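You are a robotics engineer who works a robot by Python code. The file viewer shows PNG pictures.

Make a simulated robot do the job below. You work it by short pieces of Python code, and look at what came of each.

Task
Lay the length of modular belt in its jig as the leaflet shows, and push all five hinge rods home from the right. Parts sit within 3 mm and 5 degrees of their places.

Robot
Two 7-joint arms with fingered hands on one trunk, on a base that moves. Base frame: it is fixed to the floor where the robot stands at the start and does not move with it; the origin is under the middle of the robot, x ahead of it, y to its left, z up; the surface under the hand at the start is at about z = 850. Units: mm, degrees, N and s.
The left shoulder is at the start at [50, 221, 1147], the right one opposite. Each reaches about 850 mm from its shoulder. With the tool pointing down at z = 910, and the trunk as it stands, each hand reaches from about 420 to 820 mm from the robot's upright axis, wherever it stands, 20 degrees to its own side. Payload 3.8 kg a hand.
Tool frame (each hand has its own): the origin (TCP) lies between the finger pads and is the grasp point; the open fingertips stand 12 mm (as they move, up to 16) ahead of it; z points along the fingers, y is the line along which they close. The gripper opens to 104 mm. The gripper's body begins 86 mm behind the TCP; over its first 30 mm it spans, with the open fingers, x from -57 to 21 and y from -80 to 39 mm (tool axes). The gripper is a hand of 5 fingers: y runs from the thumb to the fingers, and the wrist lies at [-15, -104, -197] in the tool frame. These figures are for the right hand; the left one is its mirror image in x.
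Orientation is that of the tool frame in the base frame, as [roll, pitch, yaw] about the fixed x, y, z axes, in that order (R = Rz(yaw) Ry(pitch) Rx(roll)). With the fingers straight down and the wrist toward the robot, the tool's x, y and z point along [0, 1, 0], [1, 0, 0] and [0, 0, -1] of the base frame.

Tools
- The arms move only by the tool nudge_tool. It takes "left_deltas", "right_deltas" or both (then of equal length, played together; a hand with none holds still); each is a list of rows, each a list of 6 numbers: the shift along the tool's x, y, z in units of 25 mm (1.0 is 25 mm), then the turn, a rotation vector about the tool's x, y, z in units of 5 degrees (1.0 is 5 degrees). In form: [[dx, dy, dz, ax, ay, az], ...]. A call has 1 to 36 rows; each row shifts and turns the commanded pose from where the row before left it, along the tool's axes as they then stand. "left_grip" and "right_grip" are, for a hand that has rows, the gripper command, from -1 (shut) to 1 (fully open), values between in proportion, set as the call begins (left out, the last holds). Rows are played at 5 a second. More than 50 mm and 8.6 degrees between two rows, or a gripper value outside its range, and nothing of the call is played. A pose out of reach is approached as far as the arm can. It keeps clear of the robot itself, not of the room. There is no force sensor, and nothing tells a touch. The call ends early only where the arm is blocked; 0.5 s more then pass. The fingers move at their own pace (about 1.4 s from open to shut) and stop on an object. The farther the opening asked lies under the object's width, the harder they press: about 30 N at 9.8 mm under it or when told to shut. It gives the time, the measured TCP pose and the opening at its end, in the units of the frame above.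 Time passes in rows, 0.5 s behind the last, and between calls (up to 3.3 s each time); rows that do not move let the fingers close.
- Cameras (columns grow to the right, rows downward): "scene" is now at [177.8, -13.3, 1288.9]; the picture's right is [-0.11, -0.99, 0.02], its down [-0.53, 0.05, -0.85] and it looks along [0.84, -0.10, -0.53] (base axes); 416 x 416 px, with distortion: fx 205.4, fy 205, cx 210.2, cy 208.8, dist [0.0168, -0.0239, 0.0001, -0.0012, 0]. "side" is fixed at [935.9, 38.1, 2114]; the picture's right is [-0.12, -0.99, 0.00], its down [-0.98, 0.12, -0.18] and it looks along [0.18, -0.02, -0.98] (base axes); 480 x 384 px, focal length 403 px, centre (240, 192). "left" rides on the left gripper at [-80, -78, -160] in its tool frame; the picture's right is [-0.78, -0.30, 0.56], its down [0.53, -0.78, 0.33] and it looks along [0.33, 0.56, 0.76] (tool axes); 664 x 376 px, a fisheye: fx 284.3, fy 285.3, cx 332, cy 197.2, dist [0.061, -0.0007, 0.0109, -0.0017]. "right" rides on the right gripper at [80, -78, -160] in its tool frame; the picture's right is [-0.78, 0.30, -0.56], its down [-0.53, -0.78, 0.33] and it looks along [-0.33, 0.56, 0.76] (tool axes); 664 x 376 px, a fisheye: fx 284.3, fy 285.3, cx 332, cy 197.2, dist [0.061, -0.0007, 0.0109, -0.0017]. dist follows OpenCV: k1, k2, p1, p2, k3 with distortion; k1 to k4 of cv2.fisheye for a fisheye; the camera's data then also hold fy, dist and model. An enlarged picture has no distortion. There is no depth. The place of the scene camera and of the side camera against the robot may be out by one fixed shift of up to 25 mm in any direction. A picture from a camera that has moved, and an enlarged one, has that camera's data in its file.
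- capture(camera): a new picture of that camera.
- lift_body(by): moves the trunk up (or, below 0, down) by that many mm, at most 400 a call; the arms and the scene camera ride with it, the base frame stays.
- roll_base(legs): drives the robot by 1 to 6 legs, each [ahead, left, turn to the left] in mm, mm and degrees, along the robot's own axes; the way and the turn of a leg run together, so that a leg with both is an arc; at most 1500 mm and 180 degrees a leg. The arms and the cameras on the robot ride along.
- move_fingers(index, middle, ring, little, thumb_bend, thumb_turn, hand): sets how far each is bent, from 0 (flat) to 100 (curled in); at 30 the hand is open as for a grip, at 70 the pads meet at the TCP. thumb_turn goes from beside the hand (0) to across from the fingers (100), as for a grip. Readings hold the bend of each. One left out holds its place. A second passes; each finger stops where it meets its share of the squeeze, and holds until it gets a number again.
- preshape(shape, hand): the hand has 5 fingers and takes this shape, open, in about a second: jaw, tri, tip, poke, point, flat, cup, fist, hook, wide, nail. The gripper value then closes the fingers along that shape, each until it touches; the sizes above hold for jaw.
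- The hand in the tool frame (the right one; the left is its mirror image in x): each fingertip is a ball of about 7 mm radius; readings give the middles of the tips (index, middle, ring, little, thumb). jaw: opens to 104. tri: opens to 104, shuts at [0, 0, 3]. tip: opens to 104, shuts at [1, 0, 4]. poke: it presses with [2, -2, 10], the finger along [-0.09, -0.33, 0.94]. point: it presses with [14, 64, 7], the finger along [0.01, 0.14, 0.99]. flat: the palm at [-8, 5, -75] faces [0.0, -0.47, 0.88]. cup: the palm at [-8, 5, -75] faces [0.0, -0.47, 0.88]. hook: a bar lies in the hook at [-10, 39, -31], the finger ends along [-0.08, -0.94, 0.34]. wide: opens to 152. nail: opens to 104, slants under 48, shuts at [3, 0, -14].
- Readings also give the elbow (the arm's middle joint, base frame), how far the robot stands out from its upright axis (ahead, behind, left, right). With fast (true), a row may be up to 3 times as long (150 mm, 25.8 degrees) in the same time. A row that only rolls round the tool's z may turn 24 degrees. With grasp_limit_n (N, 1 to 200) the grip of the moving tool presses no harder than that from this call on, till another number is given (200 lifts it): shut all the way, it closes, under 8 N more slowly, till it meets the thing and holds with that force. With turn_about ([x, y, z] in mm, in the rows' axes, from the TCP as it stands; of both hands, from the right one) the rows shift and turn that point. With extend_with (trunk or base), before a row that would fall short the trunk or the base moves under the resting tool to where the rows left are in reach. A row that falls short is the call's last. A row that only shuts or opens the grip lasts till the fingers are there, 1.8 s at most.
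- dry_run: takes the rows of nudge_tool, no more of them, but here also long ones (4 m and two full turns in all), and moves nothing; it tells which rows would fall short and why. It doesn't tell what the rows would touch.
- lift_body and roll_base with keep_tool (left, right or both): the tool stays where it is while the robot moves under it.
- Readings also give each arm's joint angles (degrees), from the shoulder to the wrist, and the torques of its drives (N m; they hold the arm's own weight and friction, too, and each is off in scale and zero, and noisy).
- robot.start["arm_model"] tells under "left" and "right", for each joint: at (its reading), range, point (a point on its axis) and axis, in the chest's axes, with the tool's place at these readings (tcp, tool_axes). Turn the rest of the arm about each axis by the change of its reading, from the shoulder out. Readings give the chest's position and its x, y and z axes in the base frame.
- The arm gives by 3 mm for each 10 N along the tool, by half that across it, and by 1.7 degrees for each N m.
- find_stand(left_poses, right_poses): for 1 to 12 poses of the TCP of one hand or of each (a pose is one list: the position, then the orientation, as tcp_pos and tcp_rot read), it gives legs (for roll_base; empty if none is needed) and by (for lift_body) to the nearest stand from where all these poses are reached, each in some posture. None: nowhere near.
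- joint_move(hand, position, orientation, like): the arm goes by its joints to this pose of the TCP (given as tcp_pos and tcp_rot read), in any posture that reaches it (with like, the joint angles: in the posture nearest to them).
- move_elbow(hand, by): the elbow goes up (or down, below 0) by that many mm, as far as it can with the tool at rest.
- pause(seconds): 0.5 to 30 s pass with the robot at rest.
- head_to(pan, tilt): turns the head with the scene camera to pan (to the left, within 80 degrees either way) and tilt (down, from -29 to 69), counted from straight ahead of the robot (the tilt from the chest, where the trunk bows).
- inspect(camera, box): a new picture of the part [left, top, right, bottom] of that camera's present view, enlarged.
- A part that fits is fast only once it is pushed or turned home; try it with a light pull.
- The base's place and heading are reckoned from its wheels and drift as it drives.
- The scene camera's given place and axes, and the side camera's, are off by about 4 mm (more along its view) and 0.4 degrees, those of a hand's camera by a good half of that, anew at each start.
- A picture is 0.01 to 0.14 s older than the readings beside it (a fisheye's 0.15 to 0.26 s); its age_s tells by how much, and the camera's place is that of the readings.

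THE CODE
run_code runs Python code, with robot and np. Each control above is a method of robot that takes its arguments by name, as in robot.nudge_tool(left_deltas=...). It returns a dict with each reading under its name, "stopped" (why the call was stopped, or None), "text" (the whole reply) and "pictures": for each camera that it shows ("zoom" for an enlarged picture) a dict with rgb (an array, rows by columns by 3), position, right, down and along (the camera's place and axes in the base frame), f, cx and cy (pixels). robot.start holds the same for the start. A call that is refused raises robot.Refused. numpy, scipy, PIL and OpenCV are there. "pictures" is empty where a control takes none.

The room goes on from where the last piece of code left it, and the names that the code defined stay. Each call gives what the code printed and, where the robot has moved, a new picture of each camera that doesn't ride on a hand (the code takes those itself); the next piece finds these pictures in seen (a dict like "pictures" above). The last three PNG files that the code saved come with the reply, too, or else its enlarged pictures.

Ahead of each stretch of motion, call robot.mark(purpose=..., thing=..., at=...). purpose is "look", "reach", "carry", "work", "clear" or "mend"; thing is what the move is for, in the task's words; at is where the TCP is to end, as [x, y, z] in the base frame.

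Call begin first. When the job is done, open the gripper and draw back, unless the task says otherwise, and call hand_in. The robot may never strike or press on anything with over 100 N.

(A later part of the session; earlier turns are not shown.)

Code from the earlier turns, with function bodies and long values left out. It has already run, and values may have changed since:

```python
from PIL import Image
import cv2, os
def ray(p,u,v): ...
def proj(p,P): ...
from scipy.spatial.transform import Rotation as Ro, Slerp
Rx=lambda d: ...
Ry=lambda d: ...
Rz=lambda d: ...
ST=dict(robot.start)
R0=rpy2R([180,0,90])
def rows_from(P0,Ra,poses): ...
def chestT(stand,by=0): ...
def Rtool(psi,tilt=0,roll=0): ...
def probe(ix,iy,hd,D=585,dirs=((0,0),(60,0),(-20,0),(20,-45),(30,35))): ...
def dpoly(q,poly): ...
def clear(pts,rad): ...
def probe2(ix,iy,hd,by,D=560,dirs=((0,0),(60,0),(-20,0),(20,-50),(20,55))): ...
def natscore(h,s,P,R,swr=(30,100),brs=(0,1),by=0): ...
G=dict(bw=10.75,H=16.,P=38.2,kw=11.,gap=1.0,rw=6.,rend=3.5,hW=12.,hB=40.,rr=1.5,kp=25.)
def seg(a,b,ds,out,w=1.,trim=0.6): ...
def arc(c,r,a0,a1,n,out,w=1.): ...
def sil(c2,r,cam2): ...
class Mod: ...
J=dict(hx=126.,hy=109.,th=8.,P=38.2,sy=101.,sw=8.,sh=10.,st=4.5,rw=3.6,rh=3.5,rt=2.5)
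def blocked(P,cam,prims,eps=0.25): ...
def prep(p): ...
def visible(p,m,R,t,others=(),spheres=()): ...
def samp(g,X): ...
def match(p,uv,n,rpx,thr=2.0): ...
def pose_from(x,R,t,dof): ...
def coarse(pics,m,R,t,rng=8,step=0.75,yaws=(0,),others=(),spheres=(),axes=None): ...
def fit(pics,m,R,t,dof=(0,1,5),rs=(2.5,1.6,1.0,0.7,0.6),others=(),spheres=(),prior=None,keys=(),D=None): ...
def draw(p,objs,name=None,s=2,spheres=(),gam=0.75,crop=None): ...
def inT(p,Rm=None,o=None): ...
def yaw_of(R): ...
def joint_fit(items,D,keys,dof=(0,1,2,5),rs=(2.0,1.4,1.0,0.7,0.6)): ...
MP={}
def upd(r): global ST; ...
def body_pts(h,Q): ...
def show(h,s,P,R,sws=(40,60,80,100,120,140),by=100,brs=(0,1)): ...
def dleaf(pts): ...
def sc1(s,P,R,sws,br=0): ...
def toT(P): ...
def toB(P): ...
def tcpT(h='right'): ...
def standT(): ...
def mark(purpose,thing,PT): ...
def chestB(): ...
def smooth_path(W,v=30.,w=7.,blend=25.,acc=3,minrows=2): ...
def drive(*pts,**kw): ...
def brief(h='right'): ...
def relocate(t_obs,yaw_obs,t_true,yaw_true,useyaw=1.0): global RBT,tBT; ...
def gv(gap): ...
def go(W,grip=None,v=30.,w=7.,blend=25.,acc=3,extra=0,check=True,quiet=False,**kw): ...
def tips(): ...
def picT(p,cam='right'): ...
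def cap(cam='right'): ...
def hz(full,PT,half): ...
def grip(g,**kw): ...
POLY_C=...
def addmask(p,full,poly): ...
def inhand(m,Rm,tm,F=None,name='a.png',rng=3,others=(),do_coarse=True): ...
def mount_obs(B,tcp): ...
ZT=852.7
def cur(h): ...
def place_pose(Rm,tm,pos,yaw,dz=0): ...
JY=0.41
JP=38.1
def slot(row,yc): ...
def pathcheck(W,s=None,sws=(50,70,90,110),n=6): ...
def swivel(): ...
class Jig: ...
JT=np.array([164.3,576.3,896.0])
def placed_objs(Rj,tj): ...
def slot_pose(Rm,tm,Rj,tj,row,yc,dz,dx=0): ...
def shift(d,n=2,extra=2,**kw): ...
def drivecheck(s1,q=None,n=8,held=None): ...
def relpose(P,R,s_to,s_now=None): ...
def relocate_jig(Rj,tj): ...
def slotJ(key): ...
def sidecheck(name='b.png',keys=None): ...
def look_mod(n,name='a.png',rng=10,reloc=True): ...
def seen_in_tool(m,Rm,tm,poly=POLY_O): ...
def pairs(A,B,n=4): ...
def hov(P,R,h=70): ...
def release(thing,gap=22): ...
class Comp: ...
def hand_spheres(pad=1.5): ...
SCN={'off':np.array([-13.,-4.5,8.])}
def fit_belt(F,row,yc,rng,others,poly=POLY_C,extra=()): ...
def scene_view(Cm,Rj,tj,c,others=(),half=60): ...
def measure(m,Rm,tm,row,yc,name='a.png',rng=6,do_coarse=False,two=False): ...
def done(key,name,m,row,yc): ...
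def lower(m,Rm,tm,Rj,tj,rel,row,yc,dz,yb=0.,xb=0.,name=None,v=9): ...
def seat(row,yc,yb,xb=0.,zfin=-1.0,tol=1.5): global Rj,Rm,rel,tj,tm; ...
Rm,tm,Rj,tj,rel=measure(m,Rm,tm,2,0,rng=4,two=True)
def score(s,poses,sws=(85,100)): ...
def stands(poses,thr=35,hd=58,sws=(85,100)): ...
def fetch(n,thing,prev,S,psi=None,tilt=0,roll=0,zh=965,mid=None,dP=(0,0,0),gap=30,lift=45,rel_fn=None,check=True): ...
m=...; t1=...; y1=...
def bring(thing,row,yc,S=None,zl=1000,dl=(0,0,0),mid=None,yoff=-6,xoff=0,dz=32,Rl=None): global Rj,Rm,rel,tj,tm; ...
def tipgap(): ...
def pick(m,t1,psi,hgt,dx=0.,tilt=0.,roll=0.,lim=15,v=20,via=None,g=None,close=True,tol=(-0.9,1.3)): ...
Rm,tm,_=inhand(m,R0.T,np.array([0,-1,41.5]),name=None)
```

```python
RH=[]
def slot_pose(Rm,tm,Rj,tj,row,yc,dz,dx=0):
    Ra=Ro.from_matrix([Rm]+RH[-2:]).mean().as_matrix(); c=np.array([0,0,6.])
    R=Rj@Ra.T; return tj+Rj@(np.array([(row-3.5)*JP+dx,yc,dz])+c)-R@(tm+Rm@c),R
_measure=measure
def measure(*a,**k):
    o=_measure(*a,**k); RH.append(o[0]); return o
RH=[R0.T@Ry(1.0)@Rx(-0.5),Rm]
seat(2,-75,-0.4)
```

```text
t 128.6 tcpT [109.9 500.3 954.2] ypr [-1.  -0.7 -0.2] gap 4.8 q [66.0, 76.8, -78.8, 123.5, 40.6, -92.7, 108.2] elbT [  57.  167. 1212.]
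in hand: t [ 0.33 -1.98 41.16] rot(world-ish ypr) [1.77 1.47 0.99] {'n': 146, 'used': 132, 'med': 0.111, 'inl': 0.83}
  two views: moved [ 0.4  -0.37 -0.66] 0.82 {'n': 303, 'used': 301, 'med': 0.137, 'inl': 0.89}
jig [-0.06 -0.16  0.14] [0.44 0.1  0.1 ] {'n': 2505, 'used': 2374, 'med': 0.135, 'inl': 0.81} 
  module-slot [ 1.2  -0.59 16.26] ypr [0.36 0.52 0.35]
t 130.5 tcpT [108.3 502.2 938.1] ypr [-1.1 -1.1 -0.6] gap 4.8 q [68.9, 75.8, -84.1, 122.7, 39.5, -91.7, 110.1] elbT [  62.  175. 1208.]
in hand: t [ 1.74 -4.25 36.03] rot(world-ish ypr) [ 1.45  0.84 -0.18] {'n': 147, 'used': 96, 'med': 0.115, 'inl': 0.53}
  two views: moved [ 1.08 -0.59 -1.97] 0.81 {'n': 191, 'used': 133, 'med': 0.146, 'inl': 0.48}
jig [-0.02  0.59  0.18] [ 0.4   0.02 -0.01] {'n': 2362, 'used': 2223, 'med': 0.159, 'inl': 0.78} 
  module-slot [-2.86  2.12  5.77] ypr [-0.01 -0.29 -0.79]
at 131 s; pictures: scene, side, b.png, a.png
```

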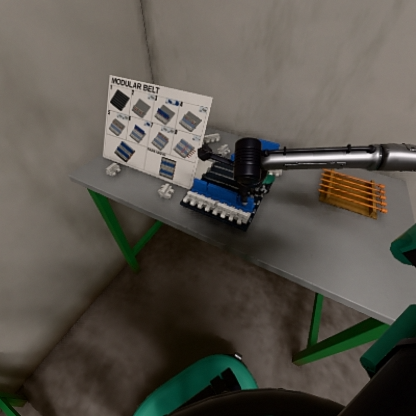

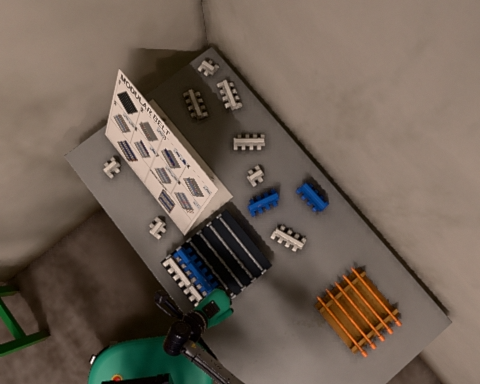

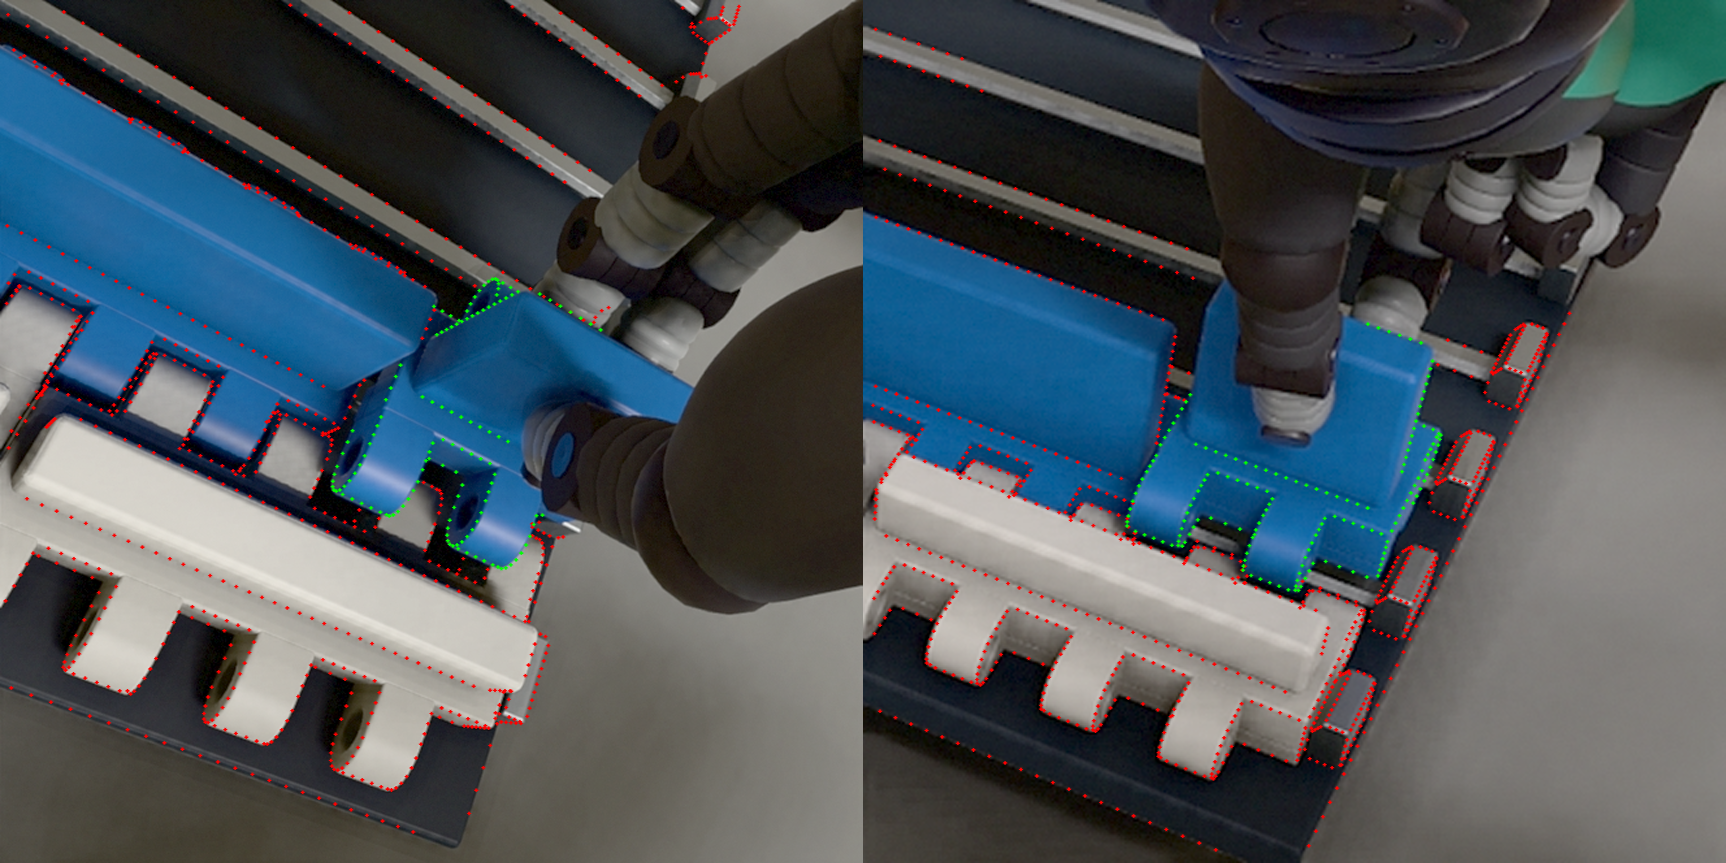

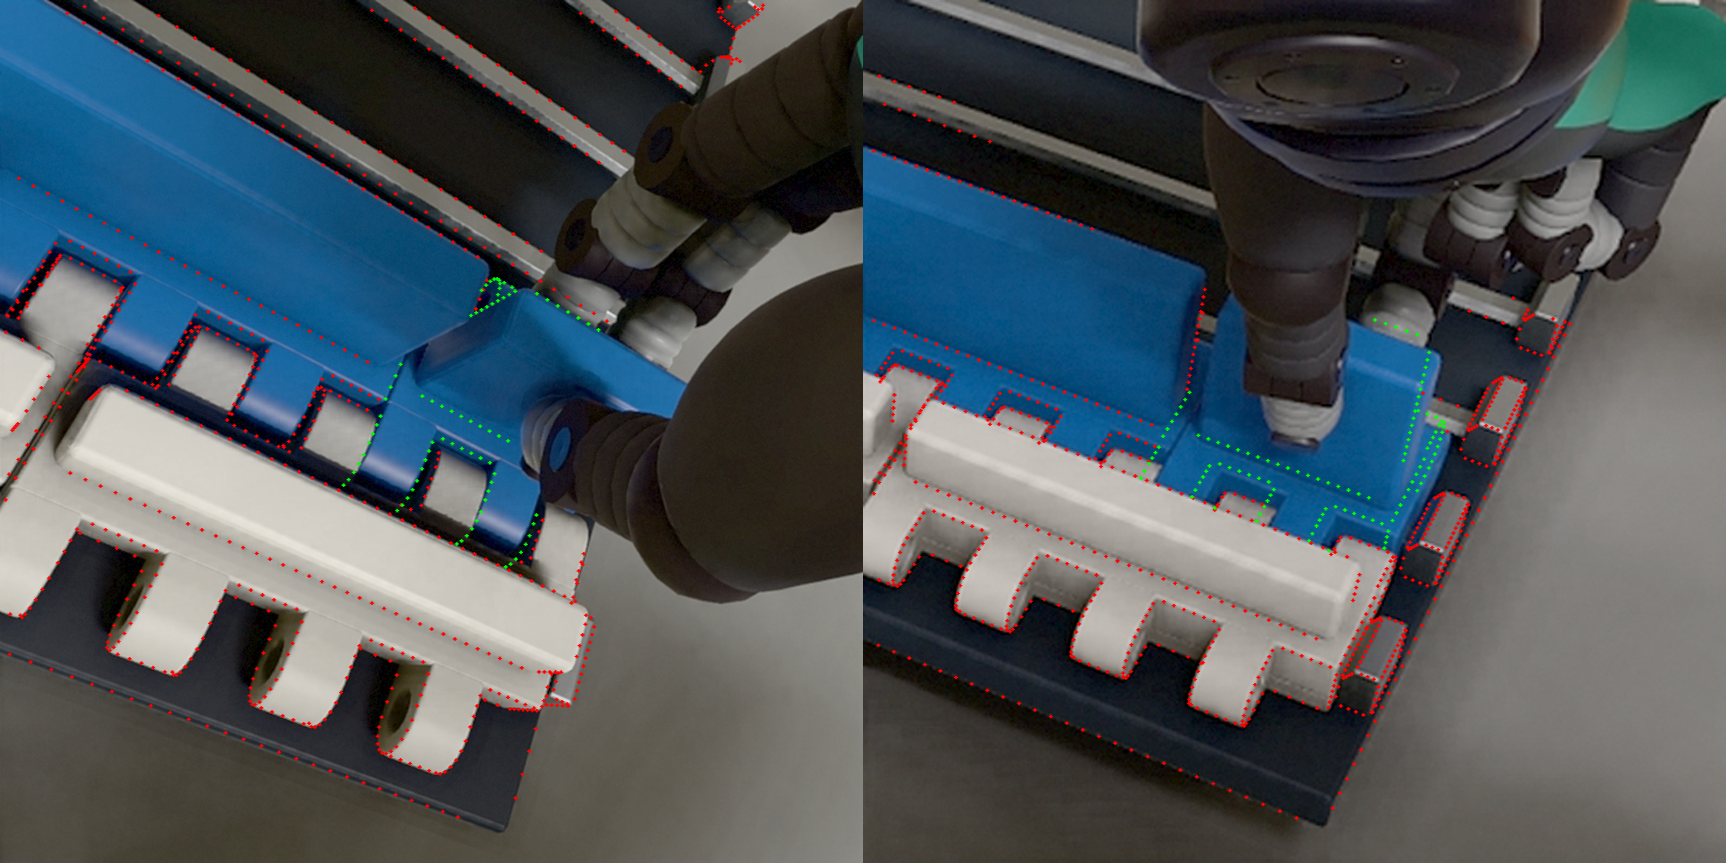

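```python
import types
names=[k for k,v in globals().items() if isinstance(v,(types.FunctionType,type)) and getattr(v,'__module__',None) in (None,'__main__',globals().get('__name__'))]
print(names)
brief()
```

```text
['save', 'zoom', 'ray', 'onz', 'proj', 'tri', 'setT', 'T2B', 'B2T', 'ortho', 'grid', 'leaf', 'pose_T', 'stand_T', 'rpy2R', 'R2rpy', 'rot', 'Rx', 'Ry', 'Rz', 'fk', 'zoom_at', 'ortho_show', 'cur', 'rows_from', 'dot', 'vRy', 'vRx', 'vRz', 'wrap', 'ik_all', 'body_pts', 'clear', 'chestT', 'evalpose', 'best', 'Rtool', 'probe', 'dpoly', 'dleaf', 'natscore', 'probe2', 'seg', 'arc', 'sil', 'blocked', 'prep', 'visible', 'samp', 'match', 'pose_from', 'coarse', 'fit', 'draw', 'inT', 'yaw_of', 'joint_fit', 'upd', 'show', 'sc1', 'toT', 'toB', 'tcpT', 'standT', 'mark', 'chestB', 'smooth_path', 'drive', 'brief', 'picT', 'cap', 'hz', 'relocate', 'gv', 'go', 'tips', 'hand_spheres', 'grip', 'addmask', 'inhand', 'mount_obs', 'place_pose', 'slot', 'pathcheck', 'swivel', 'placed_objs', 'measure', 'slot_pose', 'shift', 'drivecheck', 'relpose', 'relocate_jig', 'slotJ', 'sidecheck', 'look_mod', 'pick', 'seen_in_tool', 'lower', 'score', 'stands', 'pairs', 'hov', 'release', 'fit_belt', 'scene_view', 'seat', 'done', 'fetch', 'bring', 'tipgap', '_measure']
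t 130.5 tcpT [108.3 502.2 938.1] ypr [-1.1 -1.1 -0.6] gap 4.8 q [68.9, 75.8, -84.1, 122.7, 39.5, -91.7, 110.1] elbT [  62.  175. 1208.]
at 131 s; pictures: none, as the robot has not moved
```

```python
def measure_seated(m,row,yc,name='a.png',z0=0.8):
    F=cap(); P,R=tcpT(); R1=Rz(JY); t1=slot(row,yc)+[0,0,z0]
    Cm,Rj,tj,info=fit_belt(F,row,yc,4,[(m,R1,t1)])
    R1=Rj.copy(); t1=tj+Rj@[(row-3.5)*JP,yc,z0]; oth=[(Cm,Rj,tj)]
    ph=addmask(hz(F,t1+R1@[0,8 if m.n==4 else 0,14 if m.kind[0]=='W' else 22],55 if m.n==4 else 42),F,POLY_C)
    q,inf2=scene_view(Cm,Rj,tj,t1+[0,0,18],[(m,R1,t1)]); sph=hand_spheres()
    R1,t1,inf3=fit([ph,q],m,R1,t1,dof=(0,1,2),rs=(2.5,1.6,1.),others=oth,spheres=sph)
    R1,t1,inf3=fit([ph,q],m,R1,t1,dof=range(6),rs=(1.4,1,.7,.5),others=oth,spheres=sph)
    rel=Rj.T@(t1-tj)-[(row-3.5)*JP,yc,0]; held=(m,R1,t1)
    print('jig',(tj-JT).round(2),info,inf2['inl'],inf3,'\n  module-slot',rel.round(2),'ypr',Ro.from_matrix(Rj.T@R1).as_euler('ZYX',degrees=True).round(2),'tm',(R.T@(t1-P)).round(2))
    if name:
        pv=addmask(hz(F,t1+[0,10,10],75),F,POLY_C); im=draw(pv,[(Cm,Rj,tj),held],None,1.3,gam=.6)
        im=np.concatenate([im,draw(q,[(Cm,Rj,tj),held],None,im.shape[0]/416,gam=.6,spheres=sph)[:im.shape[0]]],1)
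        Image.fromarray(im).save(name)
    return R.T@R1,R.T@(t1-P),Rj,tj,rel
o=measure_seated(m,2,-75)
```

```text
jig [-0.02  0.59  0.17] {'n': 2424, 'used': 2286, 'med': 0.155, 'inl': 0.78} 0.81 {'n': 185, 'used': 176, 'med': 0.093, 'inl': 0.84} 
  module-slot [0.04 0.49 0.57] ypr [ 0.01 -0.35 -0.02] tm [ 0.25 -1.41 41.33]
at 131 s; pictures: a.png
```

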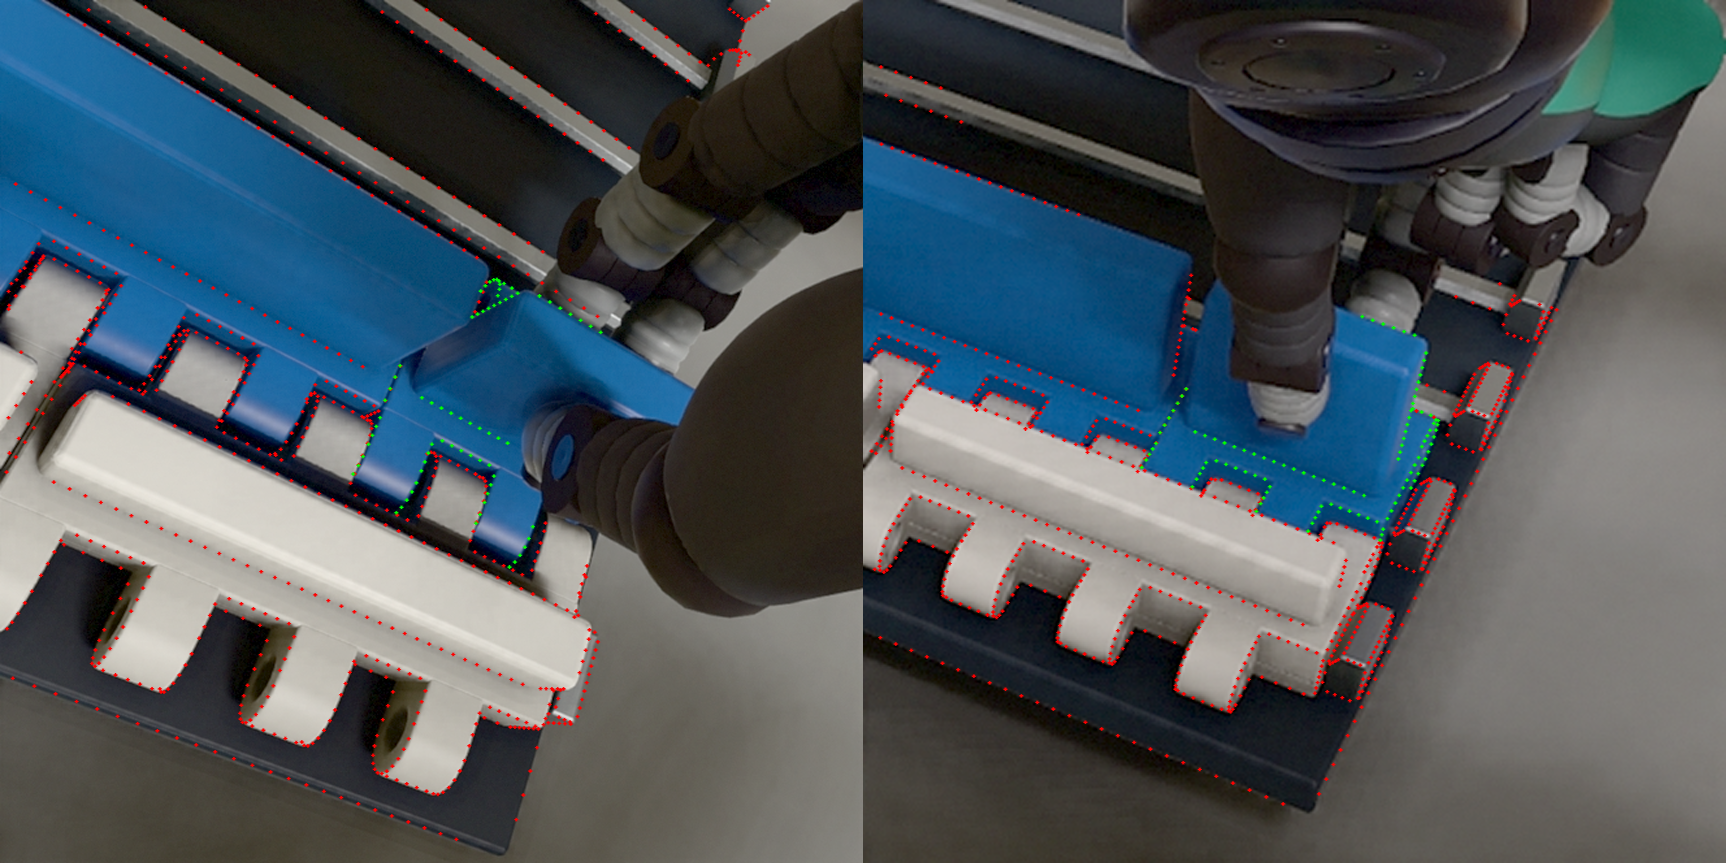

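```python
Rm,tm,Rj,tj,rel=o
print(ST['right_fingertips'],ST['right_bend'],G,J)
F=cap(); Fs=cap('scene'); P,R=tcpT()
ph=hz(F,P+R@[0,-22,-22],42); o_=SCN['off']; ps_=hz(Fs,P+R@[0,-22,-22]+o_,42); ps_=dict(ps_); ps_['position']=ps_['position']-o_
def circ(p,S,s):
    im=(255*(p['rgb']/255.)**.5).astype(np.uint8); im=cv2.resize(im,None,fx=s,fy=s,interpolation=cv2.INTER_CUBIC)
    for c,r in S:
        uv=proj(p,c)[0]*s; rr=r*p['f']/((c-p['position'])@p['along'])*s
        cv2.circle(im,(int(uv[0]),int(uv[1])),int(rr),(255,255,0),1,cv2.LINE_AA); cv2.circle(im,(int(uv[0]),int(uv[1])),2,(255,0,0),-1)
    return im
S=hand_spheres(0)[:10]
a=circ(ph,S,900/ph['rgb'].shape[0]); b=circ(ps_,S,900/ps_['rgb'].shape[0])
Image.fromarray(np.concatenate([a[:898],b[:898]],1)).save('a.png'); print(R.T@(ps_['position']-P), ph['rgb'].shape)
```

```text
[[9.1, 8.9, 4.7], [-9.7, 9.9, 3.6], [-24.6, -4.7, -66.2], [-37.7, -5.8, -70.9], [0.3, -12.7, 2.8]] [68.0, 68.0, 100.0, 100.0, 67.0, 100.0] {'bw': 11.3, 'H': 13.0, 'P': 38.9, 'kw': 11.1, 'gap': 0.56, 'rw': 5.85, 'rend': 3.4, 'hW': 13.3, 'hB': 36.4, 'rr': 1.5, 'kp': 25.0} {'hx': np.float64(125.58784370065969), 'hy': np.float64(108.342642348844), 'th': np.float64(9.878235789705283), 'P': 38.1, 'sy': np.float64(100.82142343135381), 'sw': np.float64(8.067507307946572), 'sh': np.float64(11.1704601624032), 'st': np.float64(5.020786601861321), 'rw': np.float64(2.3690324901793702), 'rh': np.float64(3.520834388384785), 'rt': np.float64(2.48676759359058), 'so': np.float64(108.28857313621947), 'h1': np.float64(7.264139354421776)}
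[-106.34 -409.48 -420.14] (664, 664, 3)
at 131 s; pictures: a.png
```

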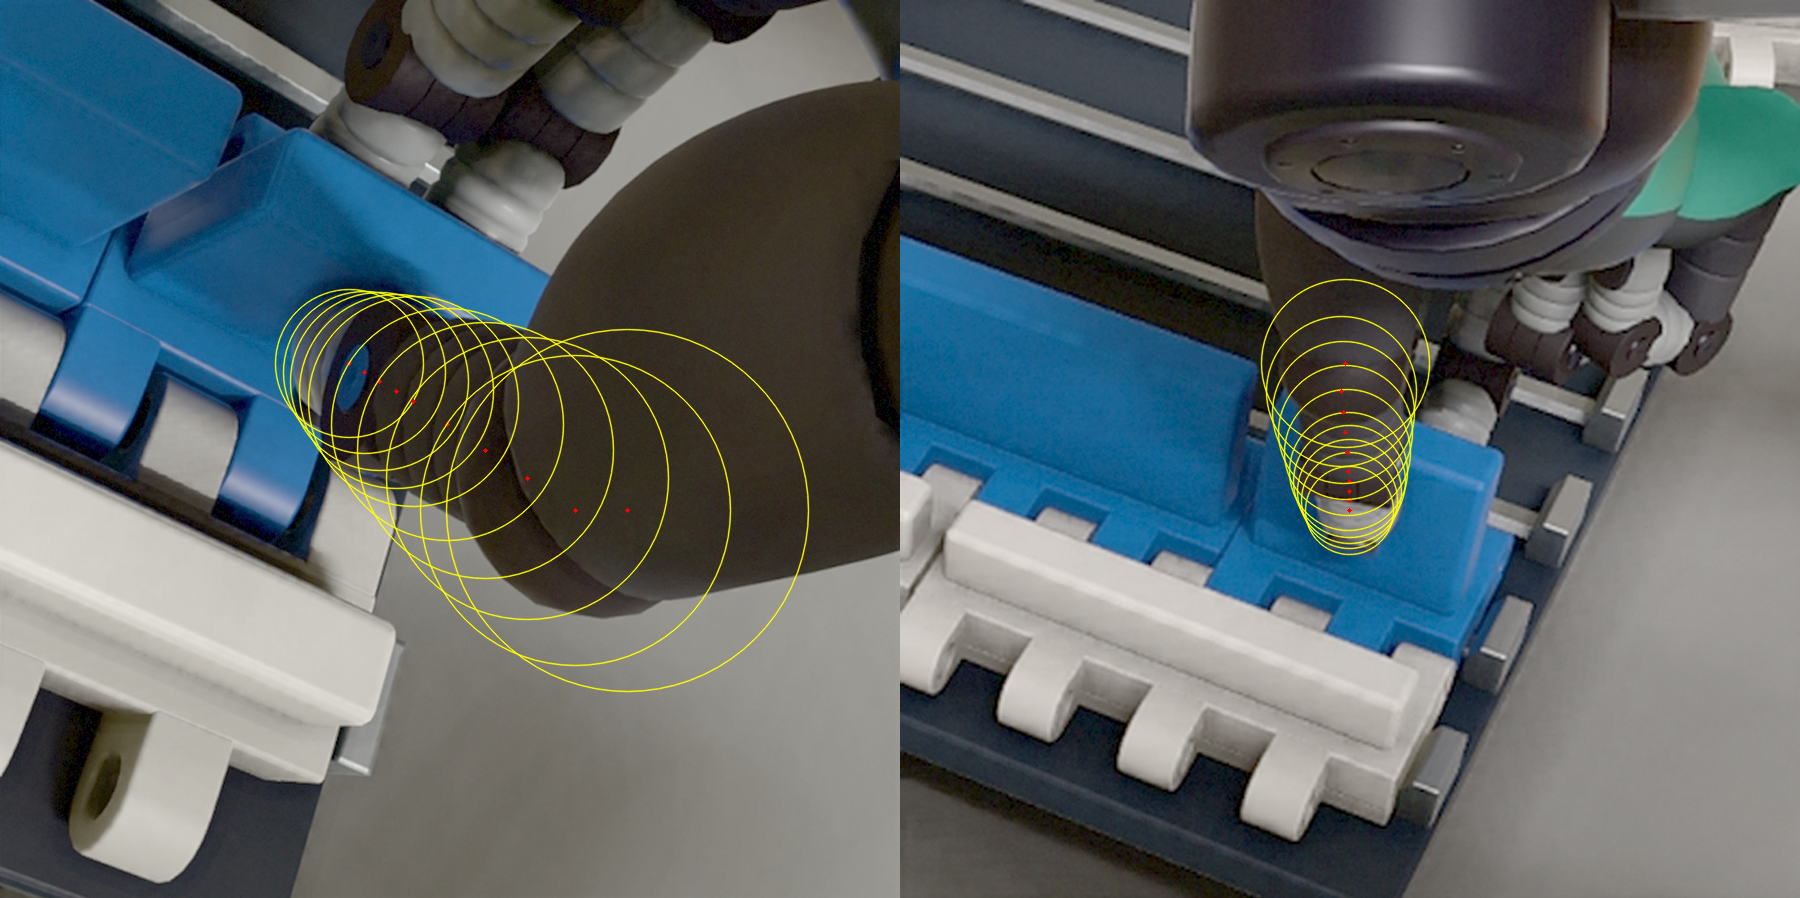

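```python
s=900/664
def onx(u,v,x=0.3):
    o,d=ray(ph,u/s,v/s); o=R.T@(o-P); d=R.T@d; return o+d*(x-o[0])/d[0], (x-o[0])/d[0], d
for a,b in (((405,297),(335,440)),((440,308),(365,472)),((490,328),(410,500)),((525,345),(462,521))):
    mid=(np.array(a)+b)/2; q,dist,d=onx(*mid); da=onx(*a)[2]; db=onx(*b)[2]; print(q.round(1),'r',round(dist*np.sin(np.arccos(da@db)/2),1))
print('cap',onx(352,377,8)[0].round(1),onx(352,377,9.5)[0].round(1))
im=(255*(ph['rgb']/255.)**.4).astype(np.uint8); im=cv2.resize(im,None,fx=s,fy=s,interpolation=cv2.INTER_CUBIC)[230:680,250:700]
im2=(255*(ps_['rgb']/255.)**.4).astype(np.uint8); im2=cv2.resize(im2,(900,900),interpolation=cv2.INTER_CUBIC)[170:620,250:700]
Image.fromarray(cv2.resize(np.concatenate([im,im2],1),None,fx=2,fy=2,interpolation=cv2.INTER_CUBIC)).save('a.png')
```

```text
[  0.3 -14.2  -2.5] r 8.6
[  0.3 -18.  -11.5] r 9.2
[  0.3 -22.2 -22.6] r 9.1
[  0.3 -25.2 -31.5] r 8.5
cap [  8.  -20.8 -14.8] [  9.5 -22.  -17.9]
at 131 s; pictures: a.png
```

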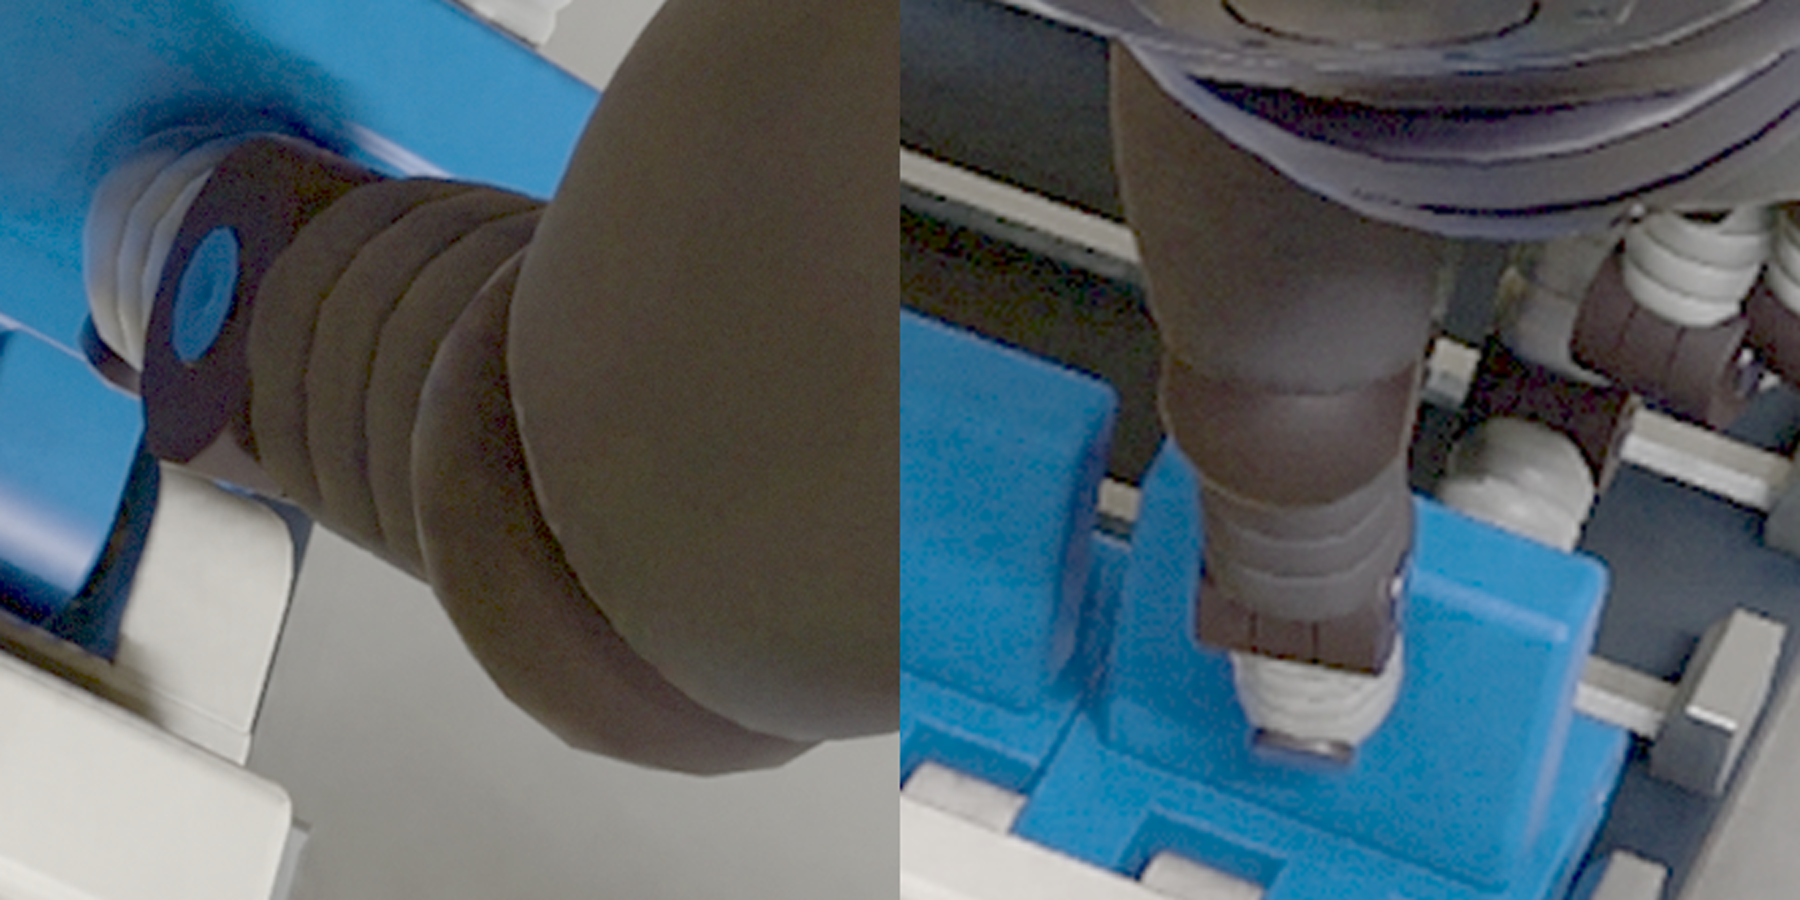

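```python
done('r2R','BS2',m,2,-75)
print(standT(), MP)
t,ps=MP['WL1']
A=hov([t[0],t[1],ZT+25.6],Rtool(ps,4),85); B=hov(slot(3,-50)+[0,0,26],Rtool(0,4),90); C=hov(slot(3,50)+[0,0,26],Rtool(0,4),90)
for S in (standT(),(-415,365,58),(-415,390,58),(-400,390,58),(-415,425,58),(-380,425,58)):
    print(np.round(S), round(score(S,A)), round(score(S,B)), round(score(S,C)))
show('right',standT(),*A[0],brs=(0,))
show('right',(-415,390,58),*A[0],brs=(0,))
print(swivel())
```

```text
(np.float64(-418.7549992957547), np.float64(336.9876942662727), np.float64(57.63262678594958)) {'WL1': (array([385.11, 499.71, 859.  ]), np.float64(21.684392156488716)), 'WL2': (array([484.68, 815.27, 859.  ]), np.float64(51.80929220836141)), 'WL3': (array([ 427.54, 1023.79,  859.  ]), np.float64(-17.945377698468302)), 'WL4': (array([535.17, 980.18, 859.  ]), np.float64(-18.057384833883503)), 'WS1': (array([429.69, 716.02, 859.  ]), np.float64(84.27931608568649)), 'WS2': (array([ 540.44, 1099.6 ,  859.  ]), np.float64(14.453117559967119)), 'WS3': (array([ 89.68, 777.48, 859.  ]), np.float64(-77.81615948821181)), 'WS4': (array([  90.64, 1022.91,  859.  ]), np.float64(-86.34729270522391)), 'BL2': (array([394.24, 634.18, 859.  ]), np.float64(76.14468928916897)), 'BL3': (array([525.27, 549.99, 859.  ]), np.float64(2.5505127028089936))}
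[-419.  337.   58.] 34 52 52
[-415  365   58] 45 53 50
[-415  390   58] 51 51 50
[-400  390   58] 59 45 46
[-415  425   58] 56 40 50
[-380  425   58] 75 25 42
   sw 40.0 br 0 [ 42.  43. -11.  48.  30. -59.  18.] jm 46 leaf 132 wall 187 self 205 [  32.  271. 1103.]
   sw 60.0 br 0 [ 46.  51. -32.  48.  44. -54.  25.] jm 46 leaf 132 wall 187 self 224 [  47.  254. 1128.]
   sw 80.0 br 0 [ 57.  57. -58.  48.  59. -48.  31.] jm 46 leaf 132 wall 187 self 238 [  60.  248. 1159.]
   sw 100.0 br 0 [ 72.  59. -90.  48.  75. -41.  35.] jm 46 leaf 132 wall 187 self 244 [  69.  252. 1192.]
   sw 120.0 br 0 [  88.   57. -121.   48.   92.  -33.   37.] jm 26 leaf 132 wall 187 self 243 [  73.  268. 1222.]
   sw 140.0 br 0 [  98.   51. -148.   48.  113.  -26.   33.] jm -1 leaf 132 wall 187 self 235 [  71.  291. 1247.]
   sw 40.0 br 0 [ 28.  46.   2.  59.  31. -62.  15.] jm 53 leaf 132 wall 187 self 212 [  26.  280. 1084.]
   sw 60.0 br 0 [ 31.  56. -17.  59.  45. -56.  23.] jm 57 leaf 132 wall 187 self 238 [  44.  257. 1117.]
   sw 80.0 br 0 [ 41.  65. -44.  59.  58. -49.  31.] jm 57 leaf 132 wall 187 self 256 [  59.  248. 1156.]
   sw 100.0 br 0 [ 66.  70. -83.  59.  72. -40.  36.] jm 57 leaf 132 wall 187 self 265 [  72.  253. 1198.]
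   sw 120.0 br 0 [  93.   67. -126.   59.   87.  -31.   39.] jm 21 leaf 132 wall 187 self 262 [  79.  272. 1237.]
   sw 140.0 br 0 [ 108.   59. -156.   59.  108.  -22.   36.] jm -9 leaf 132 wall 187 self 251 [  79.  302. 1268.]
92.0
at 131 s; pictures: none, as the robot has not moved
```

```python
def fetch(n,thing,prev,S,psi=None,tilt=0,roll=0,zh=965,mid=None,dP=(0,0,0),gap=30,lift=45,rel_fn=None,check=True,dl=(0,0,0)):
    t,ps_=MP[n]; psi=ps_ if psi is None else psi; P,R=tcpT(); Rg=Rtool(psi,tilt,roll); Ph=np.array([t[0],t[1],zh])+dP
    if S is not None: S=(S[0],S[1],S[2] if len(S)>2 else standT()[2]); Ph,Rg=relpose(Ph,Rg,S)
    W=[(P+[0,0,lift]+dl,R)]+(mid or [])+[(Ph,Rg)]
    rows=rows_from(P,R,smooth_path([(P,R)]+[(np.array(a,float),b) for a,b in W],35,7.5)); tx=robot.dry_run(right_deltas=rows[:36])['text'].split('\n')[0]; assert 'every row' in tx,tx
    (rel_fn or release)(prev); mark('reach',thing,[t[0],t[1],880])
    go(W,grip=None if gap is None else gv(gap),v=35,w=7.5,extra=0 if S is not None else 2)
    if S is not None:
        if check: sidecheck()
        assert drivecheck(S)>22
        drive(S); upd(robot.pause(seconds=0.5)); brief()
    elif check: sidecheck()
    return look_mod(n)
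m,t1,y1,info=fetch('WL1','long white module for row 3','short blue module',None,tilt=4,zh=955,lift=48,mid=[([300,500,980],Rtool(14,3))],gap=29)
print(t1,y1,ST['right_fingertips'],ST['right_bend'])
```

```text
gap 23.8 [[9.6, 17.8, 3.5], [-8.7, 18.4, 4.3]] [0.0, -20.8, 2.7] [61.0, 62.0, 96.0, 98.0, 60.0, 100.0] t 132.0
t 135.2 tcpT [385.9 498.  955.8] ypr [21.4  3.9  0. ] gap 27.5 q [74.4, 65.2, -78.5, 55.7, 68.7, -52.6, 33.9] elbT [  69.  232. 1209.]
r1L dx -0.15 dy -0.17 yaw -0.11 0.79
r1R dx -0.24 dy -0.63 yaw 0.11 0.84
r2L dx 0.02 dy 0.03 yaw -0.07 0.6
r2M dx -0.31 dy 0.15 yaw 0.26 0.66
r2R dx -0.40 dy 0.66 yaw 0.22 0.72
WL1 offset [-0.47  1.57  0.68] yaw -0.01 {'n': 398, 'used': 394, 'med': 0.089, 'inl': 0.95}
[385.11123975658535, 499.70930406426555, np.float64(853.383891389302)] 21.68015360912945 [[8.8, 20.8, 3.8], [-8.3, 21.9, 3.9], [-25.4, -6.6, -56.4], [-36.3, -8.3, -61.6], [-0.4, -22.6, 2.3]] [59.0, 59.0, 95.0, 96.0, 60.0, 100.0]
at 135 s; pictures: scene, side, b.png, a.png
```

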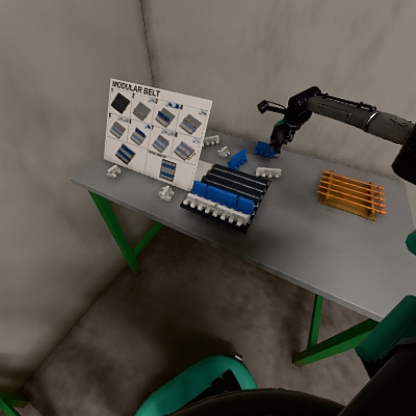

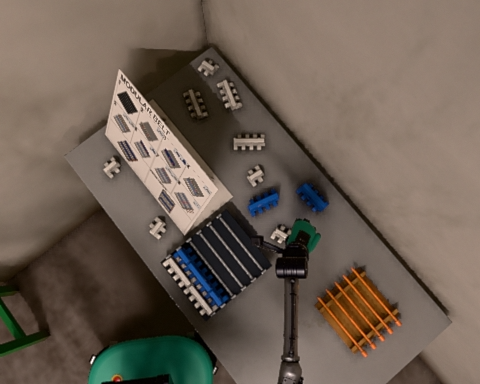

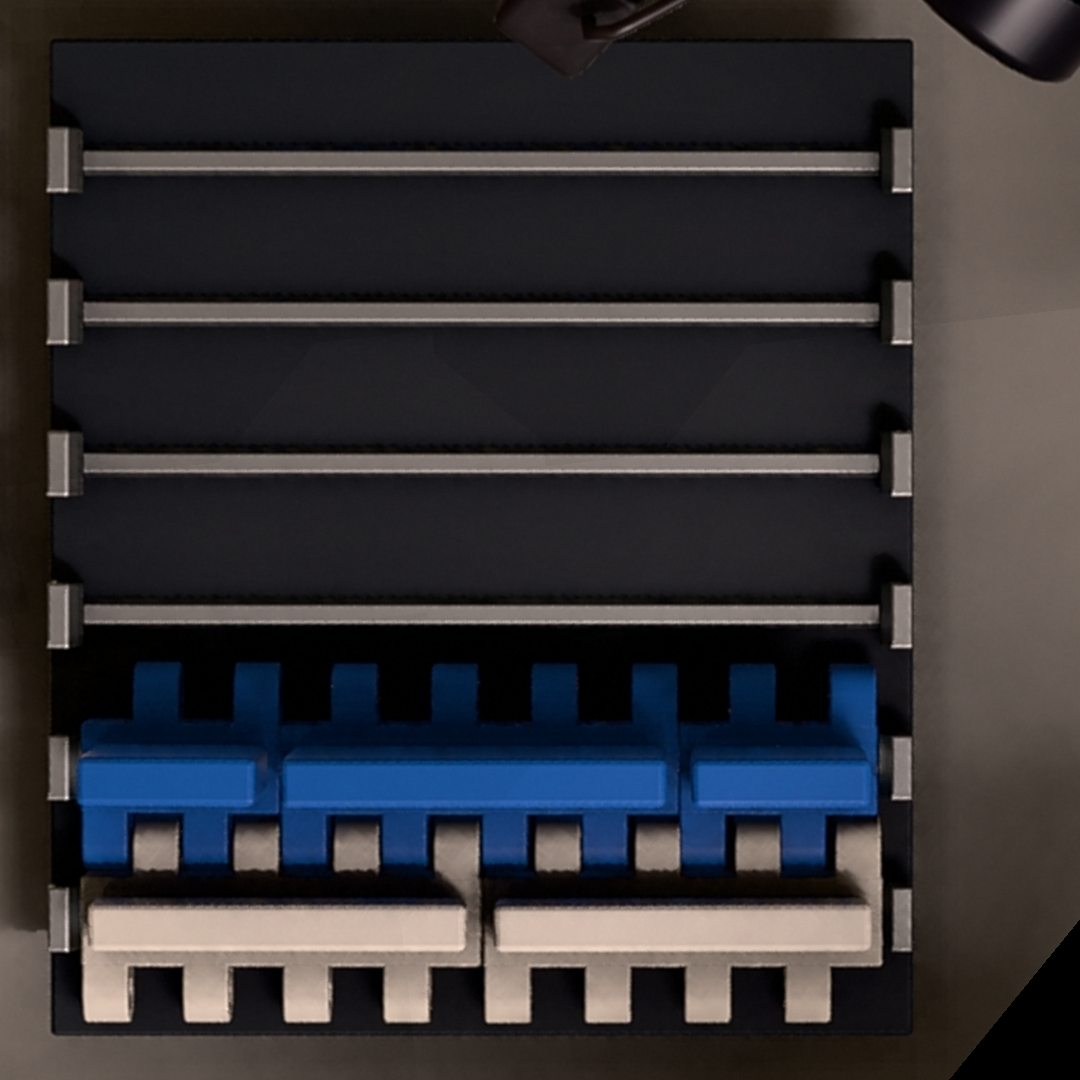

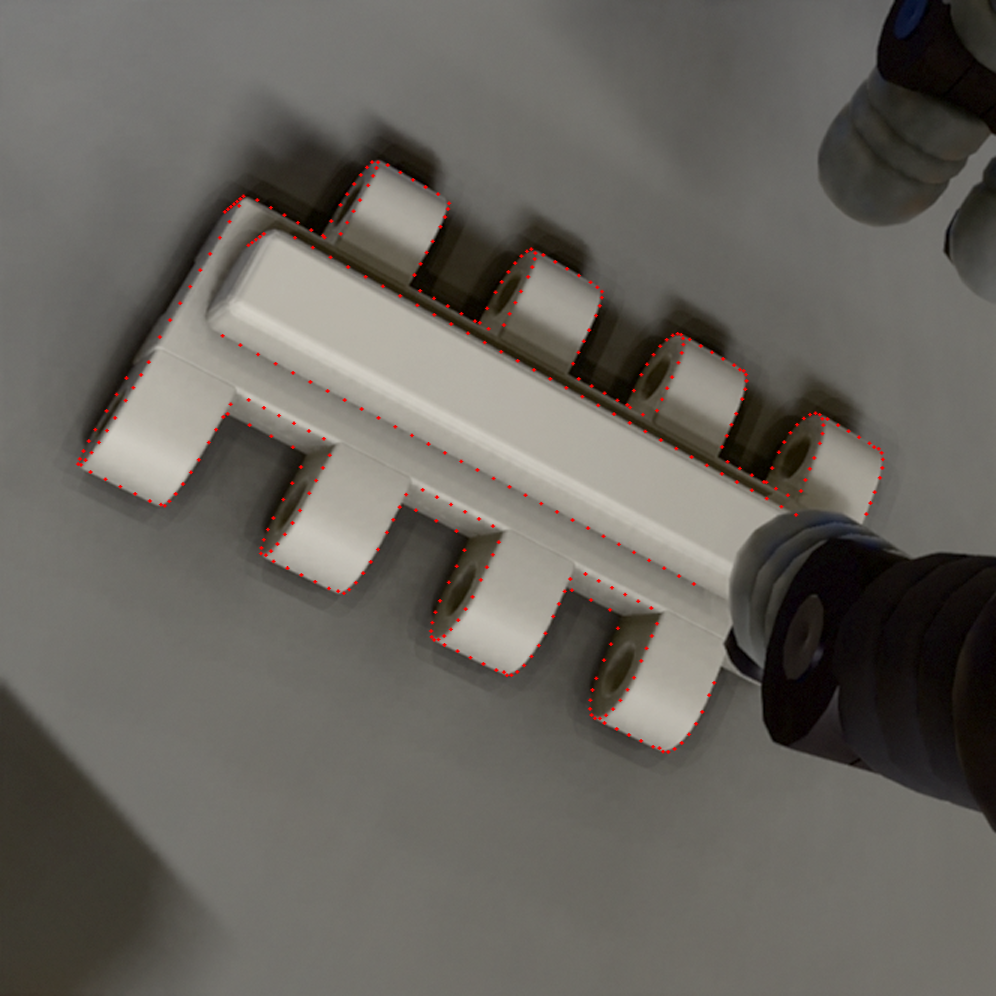

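```python
Rm,tm=pick(m,t1,y1,26.4,tilt=3.5,tol=(-0.55,0.8))
Rm,tm,p=inhand(m,Rm,tm)
```

```text
t 136.9 tcpT [385.2 498.6 879.8] ypr [21.4  3.5  0.2] gap 27.5 q [66.7, 59.3, -78.4, 47.3, 69.2, -43.3, 33.8] elbT [  65.  250. 1178.]
grasp error (across, along, up) [ 0.1 -0.5  2.1] {'n': 253, 'used': 248, 'med': 0.082, 'inl': 0.95}
t 137.6 tcpT [385.7 498.1 877.5] ypr [21.6  3.6  0.1] gap 27.5 q [66.5, 59.0, -78.3, 46.9, 69.3, -43.1, 33.6] elbT [  62.  251. 1181.]
gap 14.5 [[9.0, 19.6, 3.2], [-7.7, 8.0, 3.6]] [0.4, -18.3, 3.1] [60.0, 69.0, 95.0, 96.0, 64.0, 100.0] t 138.7
Traceback (most recent call last):
  File "code90", line 2, in <module>
    Rm,tm=pick(m,t1,y1,26.4,tilt=3.5,tol=(-0.55,0.8))
          ~~~~^^^^^^^^^^^^^^^^^^^^^^^^^^^^^^^^^^^^^^^
  File "code79", line 13, in pick
    if not 19<tipgap()<25.5: raise RuntimeError('grasp not on the rib')
                             ^^^^^^^^^^^^^^^^^^^^^^^^^^^^^^^^^^^^^^^^^^
RuntimeError: grasp not on the rib
at 139 s; pictures: scene, side, 1167_zoom.png
```

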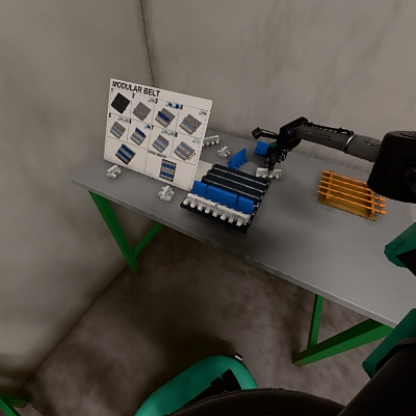

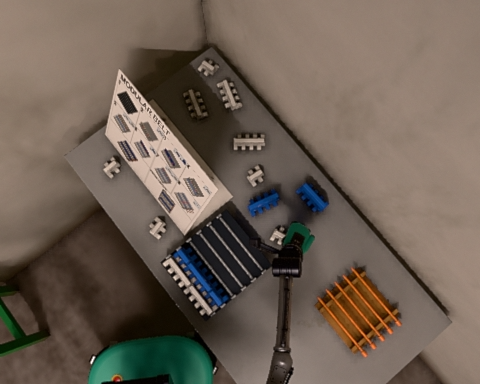

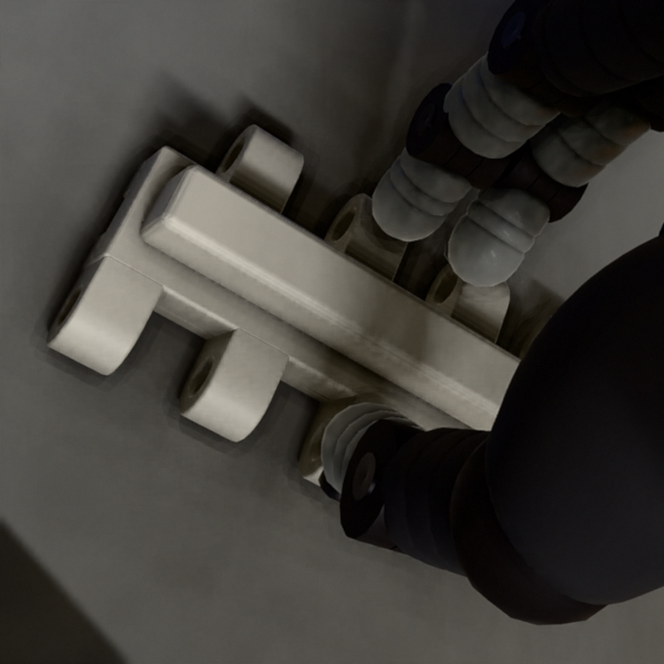

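```python
P,R=tcpT(); R1,t2,info,p=seen_in_tool(m,R.T@Rz(y1),R.T@(np.array(t1)-P),POLY_C); print(t2.round(2),yaw_of(R1),info,(R.T@(t2-P)).round(1)); 
R3,t3,info3=fit([p],m,R1,t2,dof=range(6),rs=(1,.7,.5)); print(t3.round(2),Ro.from_matrix(R3).as_euler('ZYX',degrees=True).round(1),info3)
draw(p,[(m,R1,t2)],'a.png',1.6,gam=.55)
print(tips().round(1))
```

```text
[383.93 496.78 851.47] 24.61378269498153 {'n': 251, 'used': 243, 'med': 0.098, 'inl': 0.92} [-0.4 -0.4 26.2]
[383.94 496.71 851.48] [24.6  0.2 -0.2] {'n': 250, 'used': 242, 'med': 0.097, 'inl': 0.92}
[[400.4 513.4 873.2]
 [395.7 493.6 873.5]
 [392.2 473.  934.2]
 [394.9 462.4 939.5]
 [368.4 491.5 875.6]]
at 139 s; pictures: a.png
```

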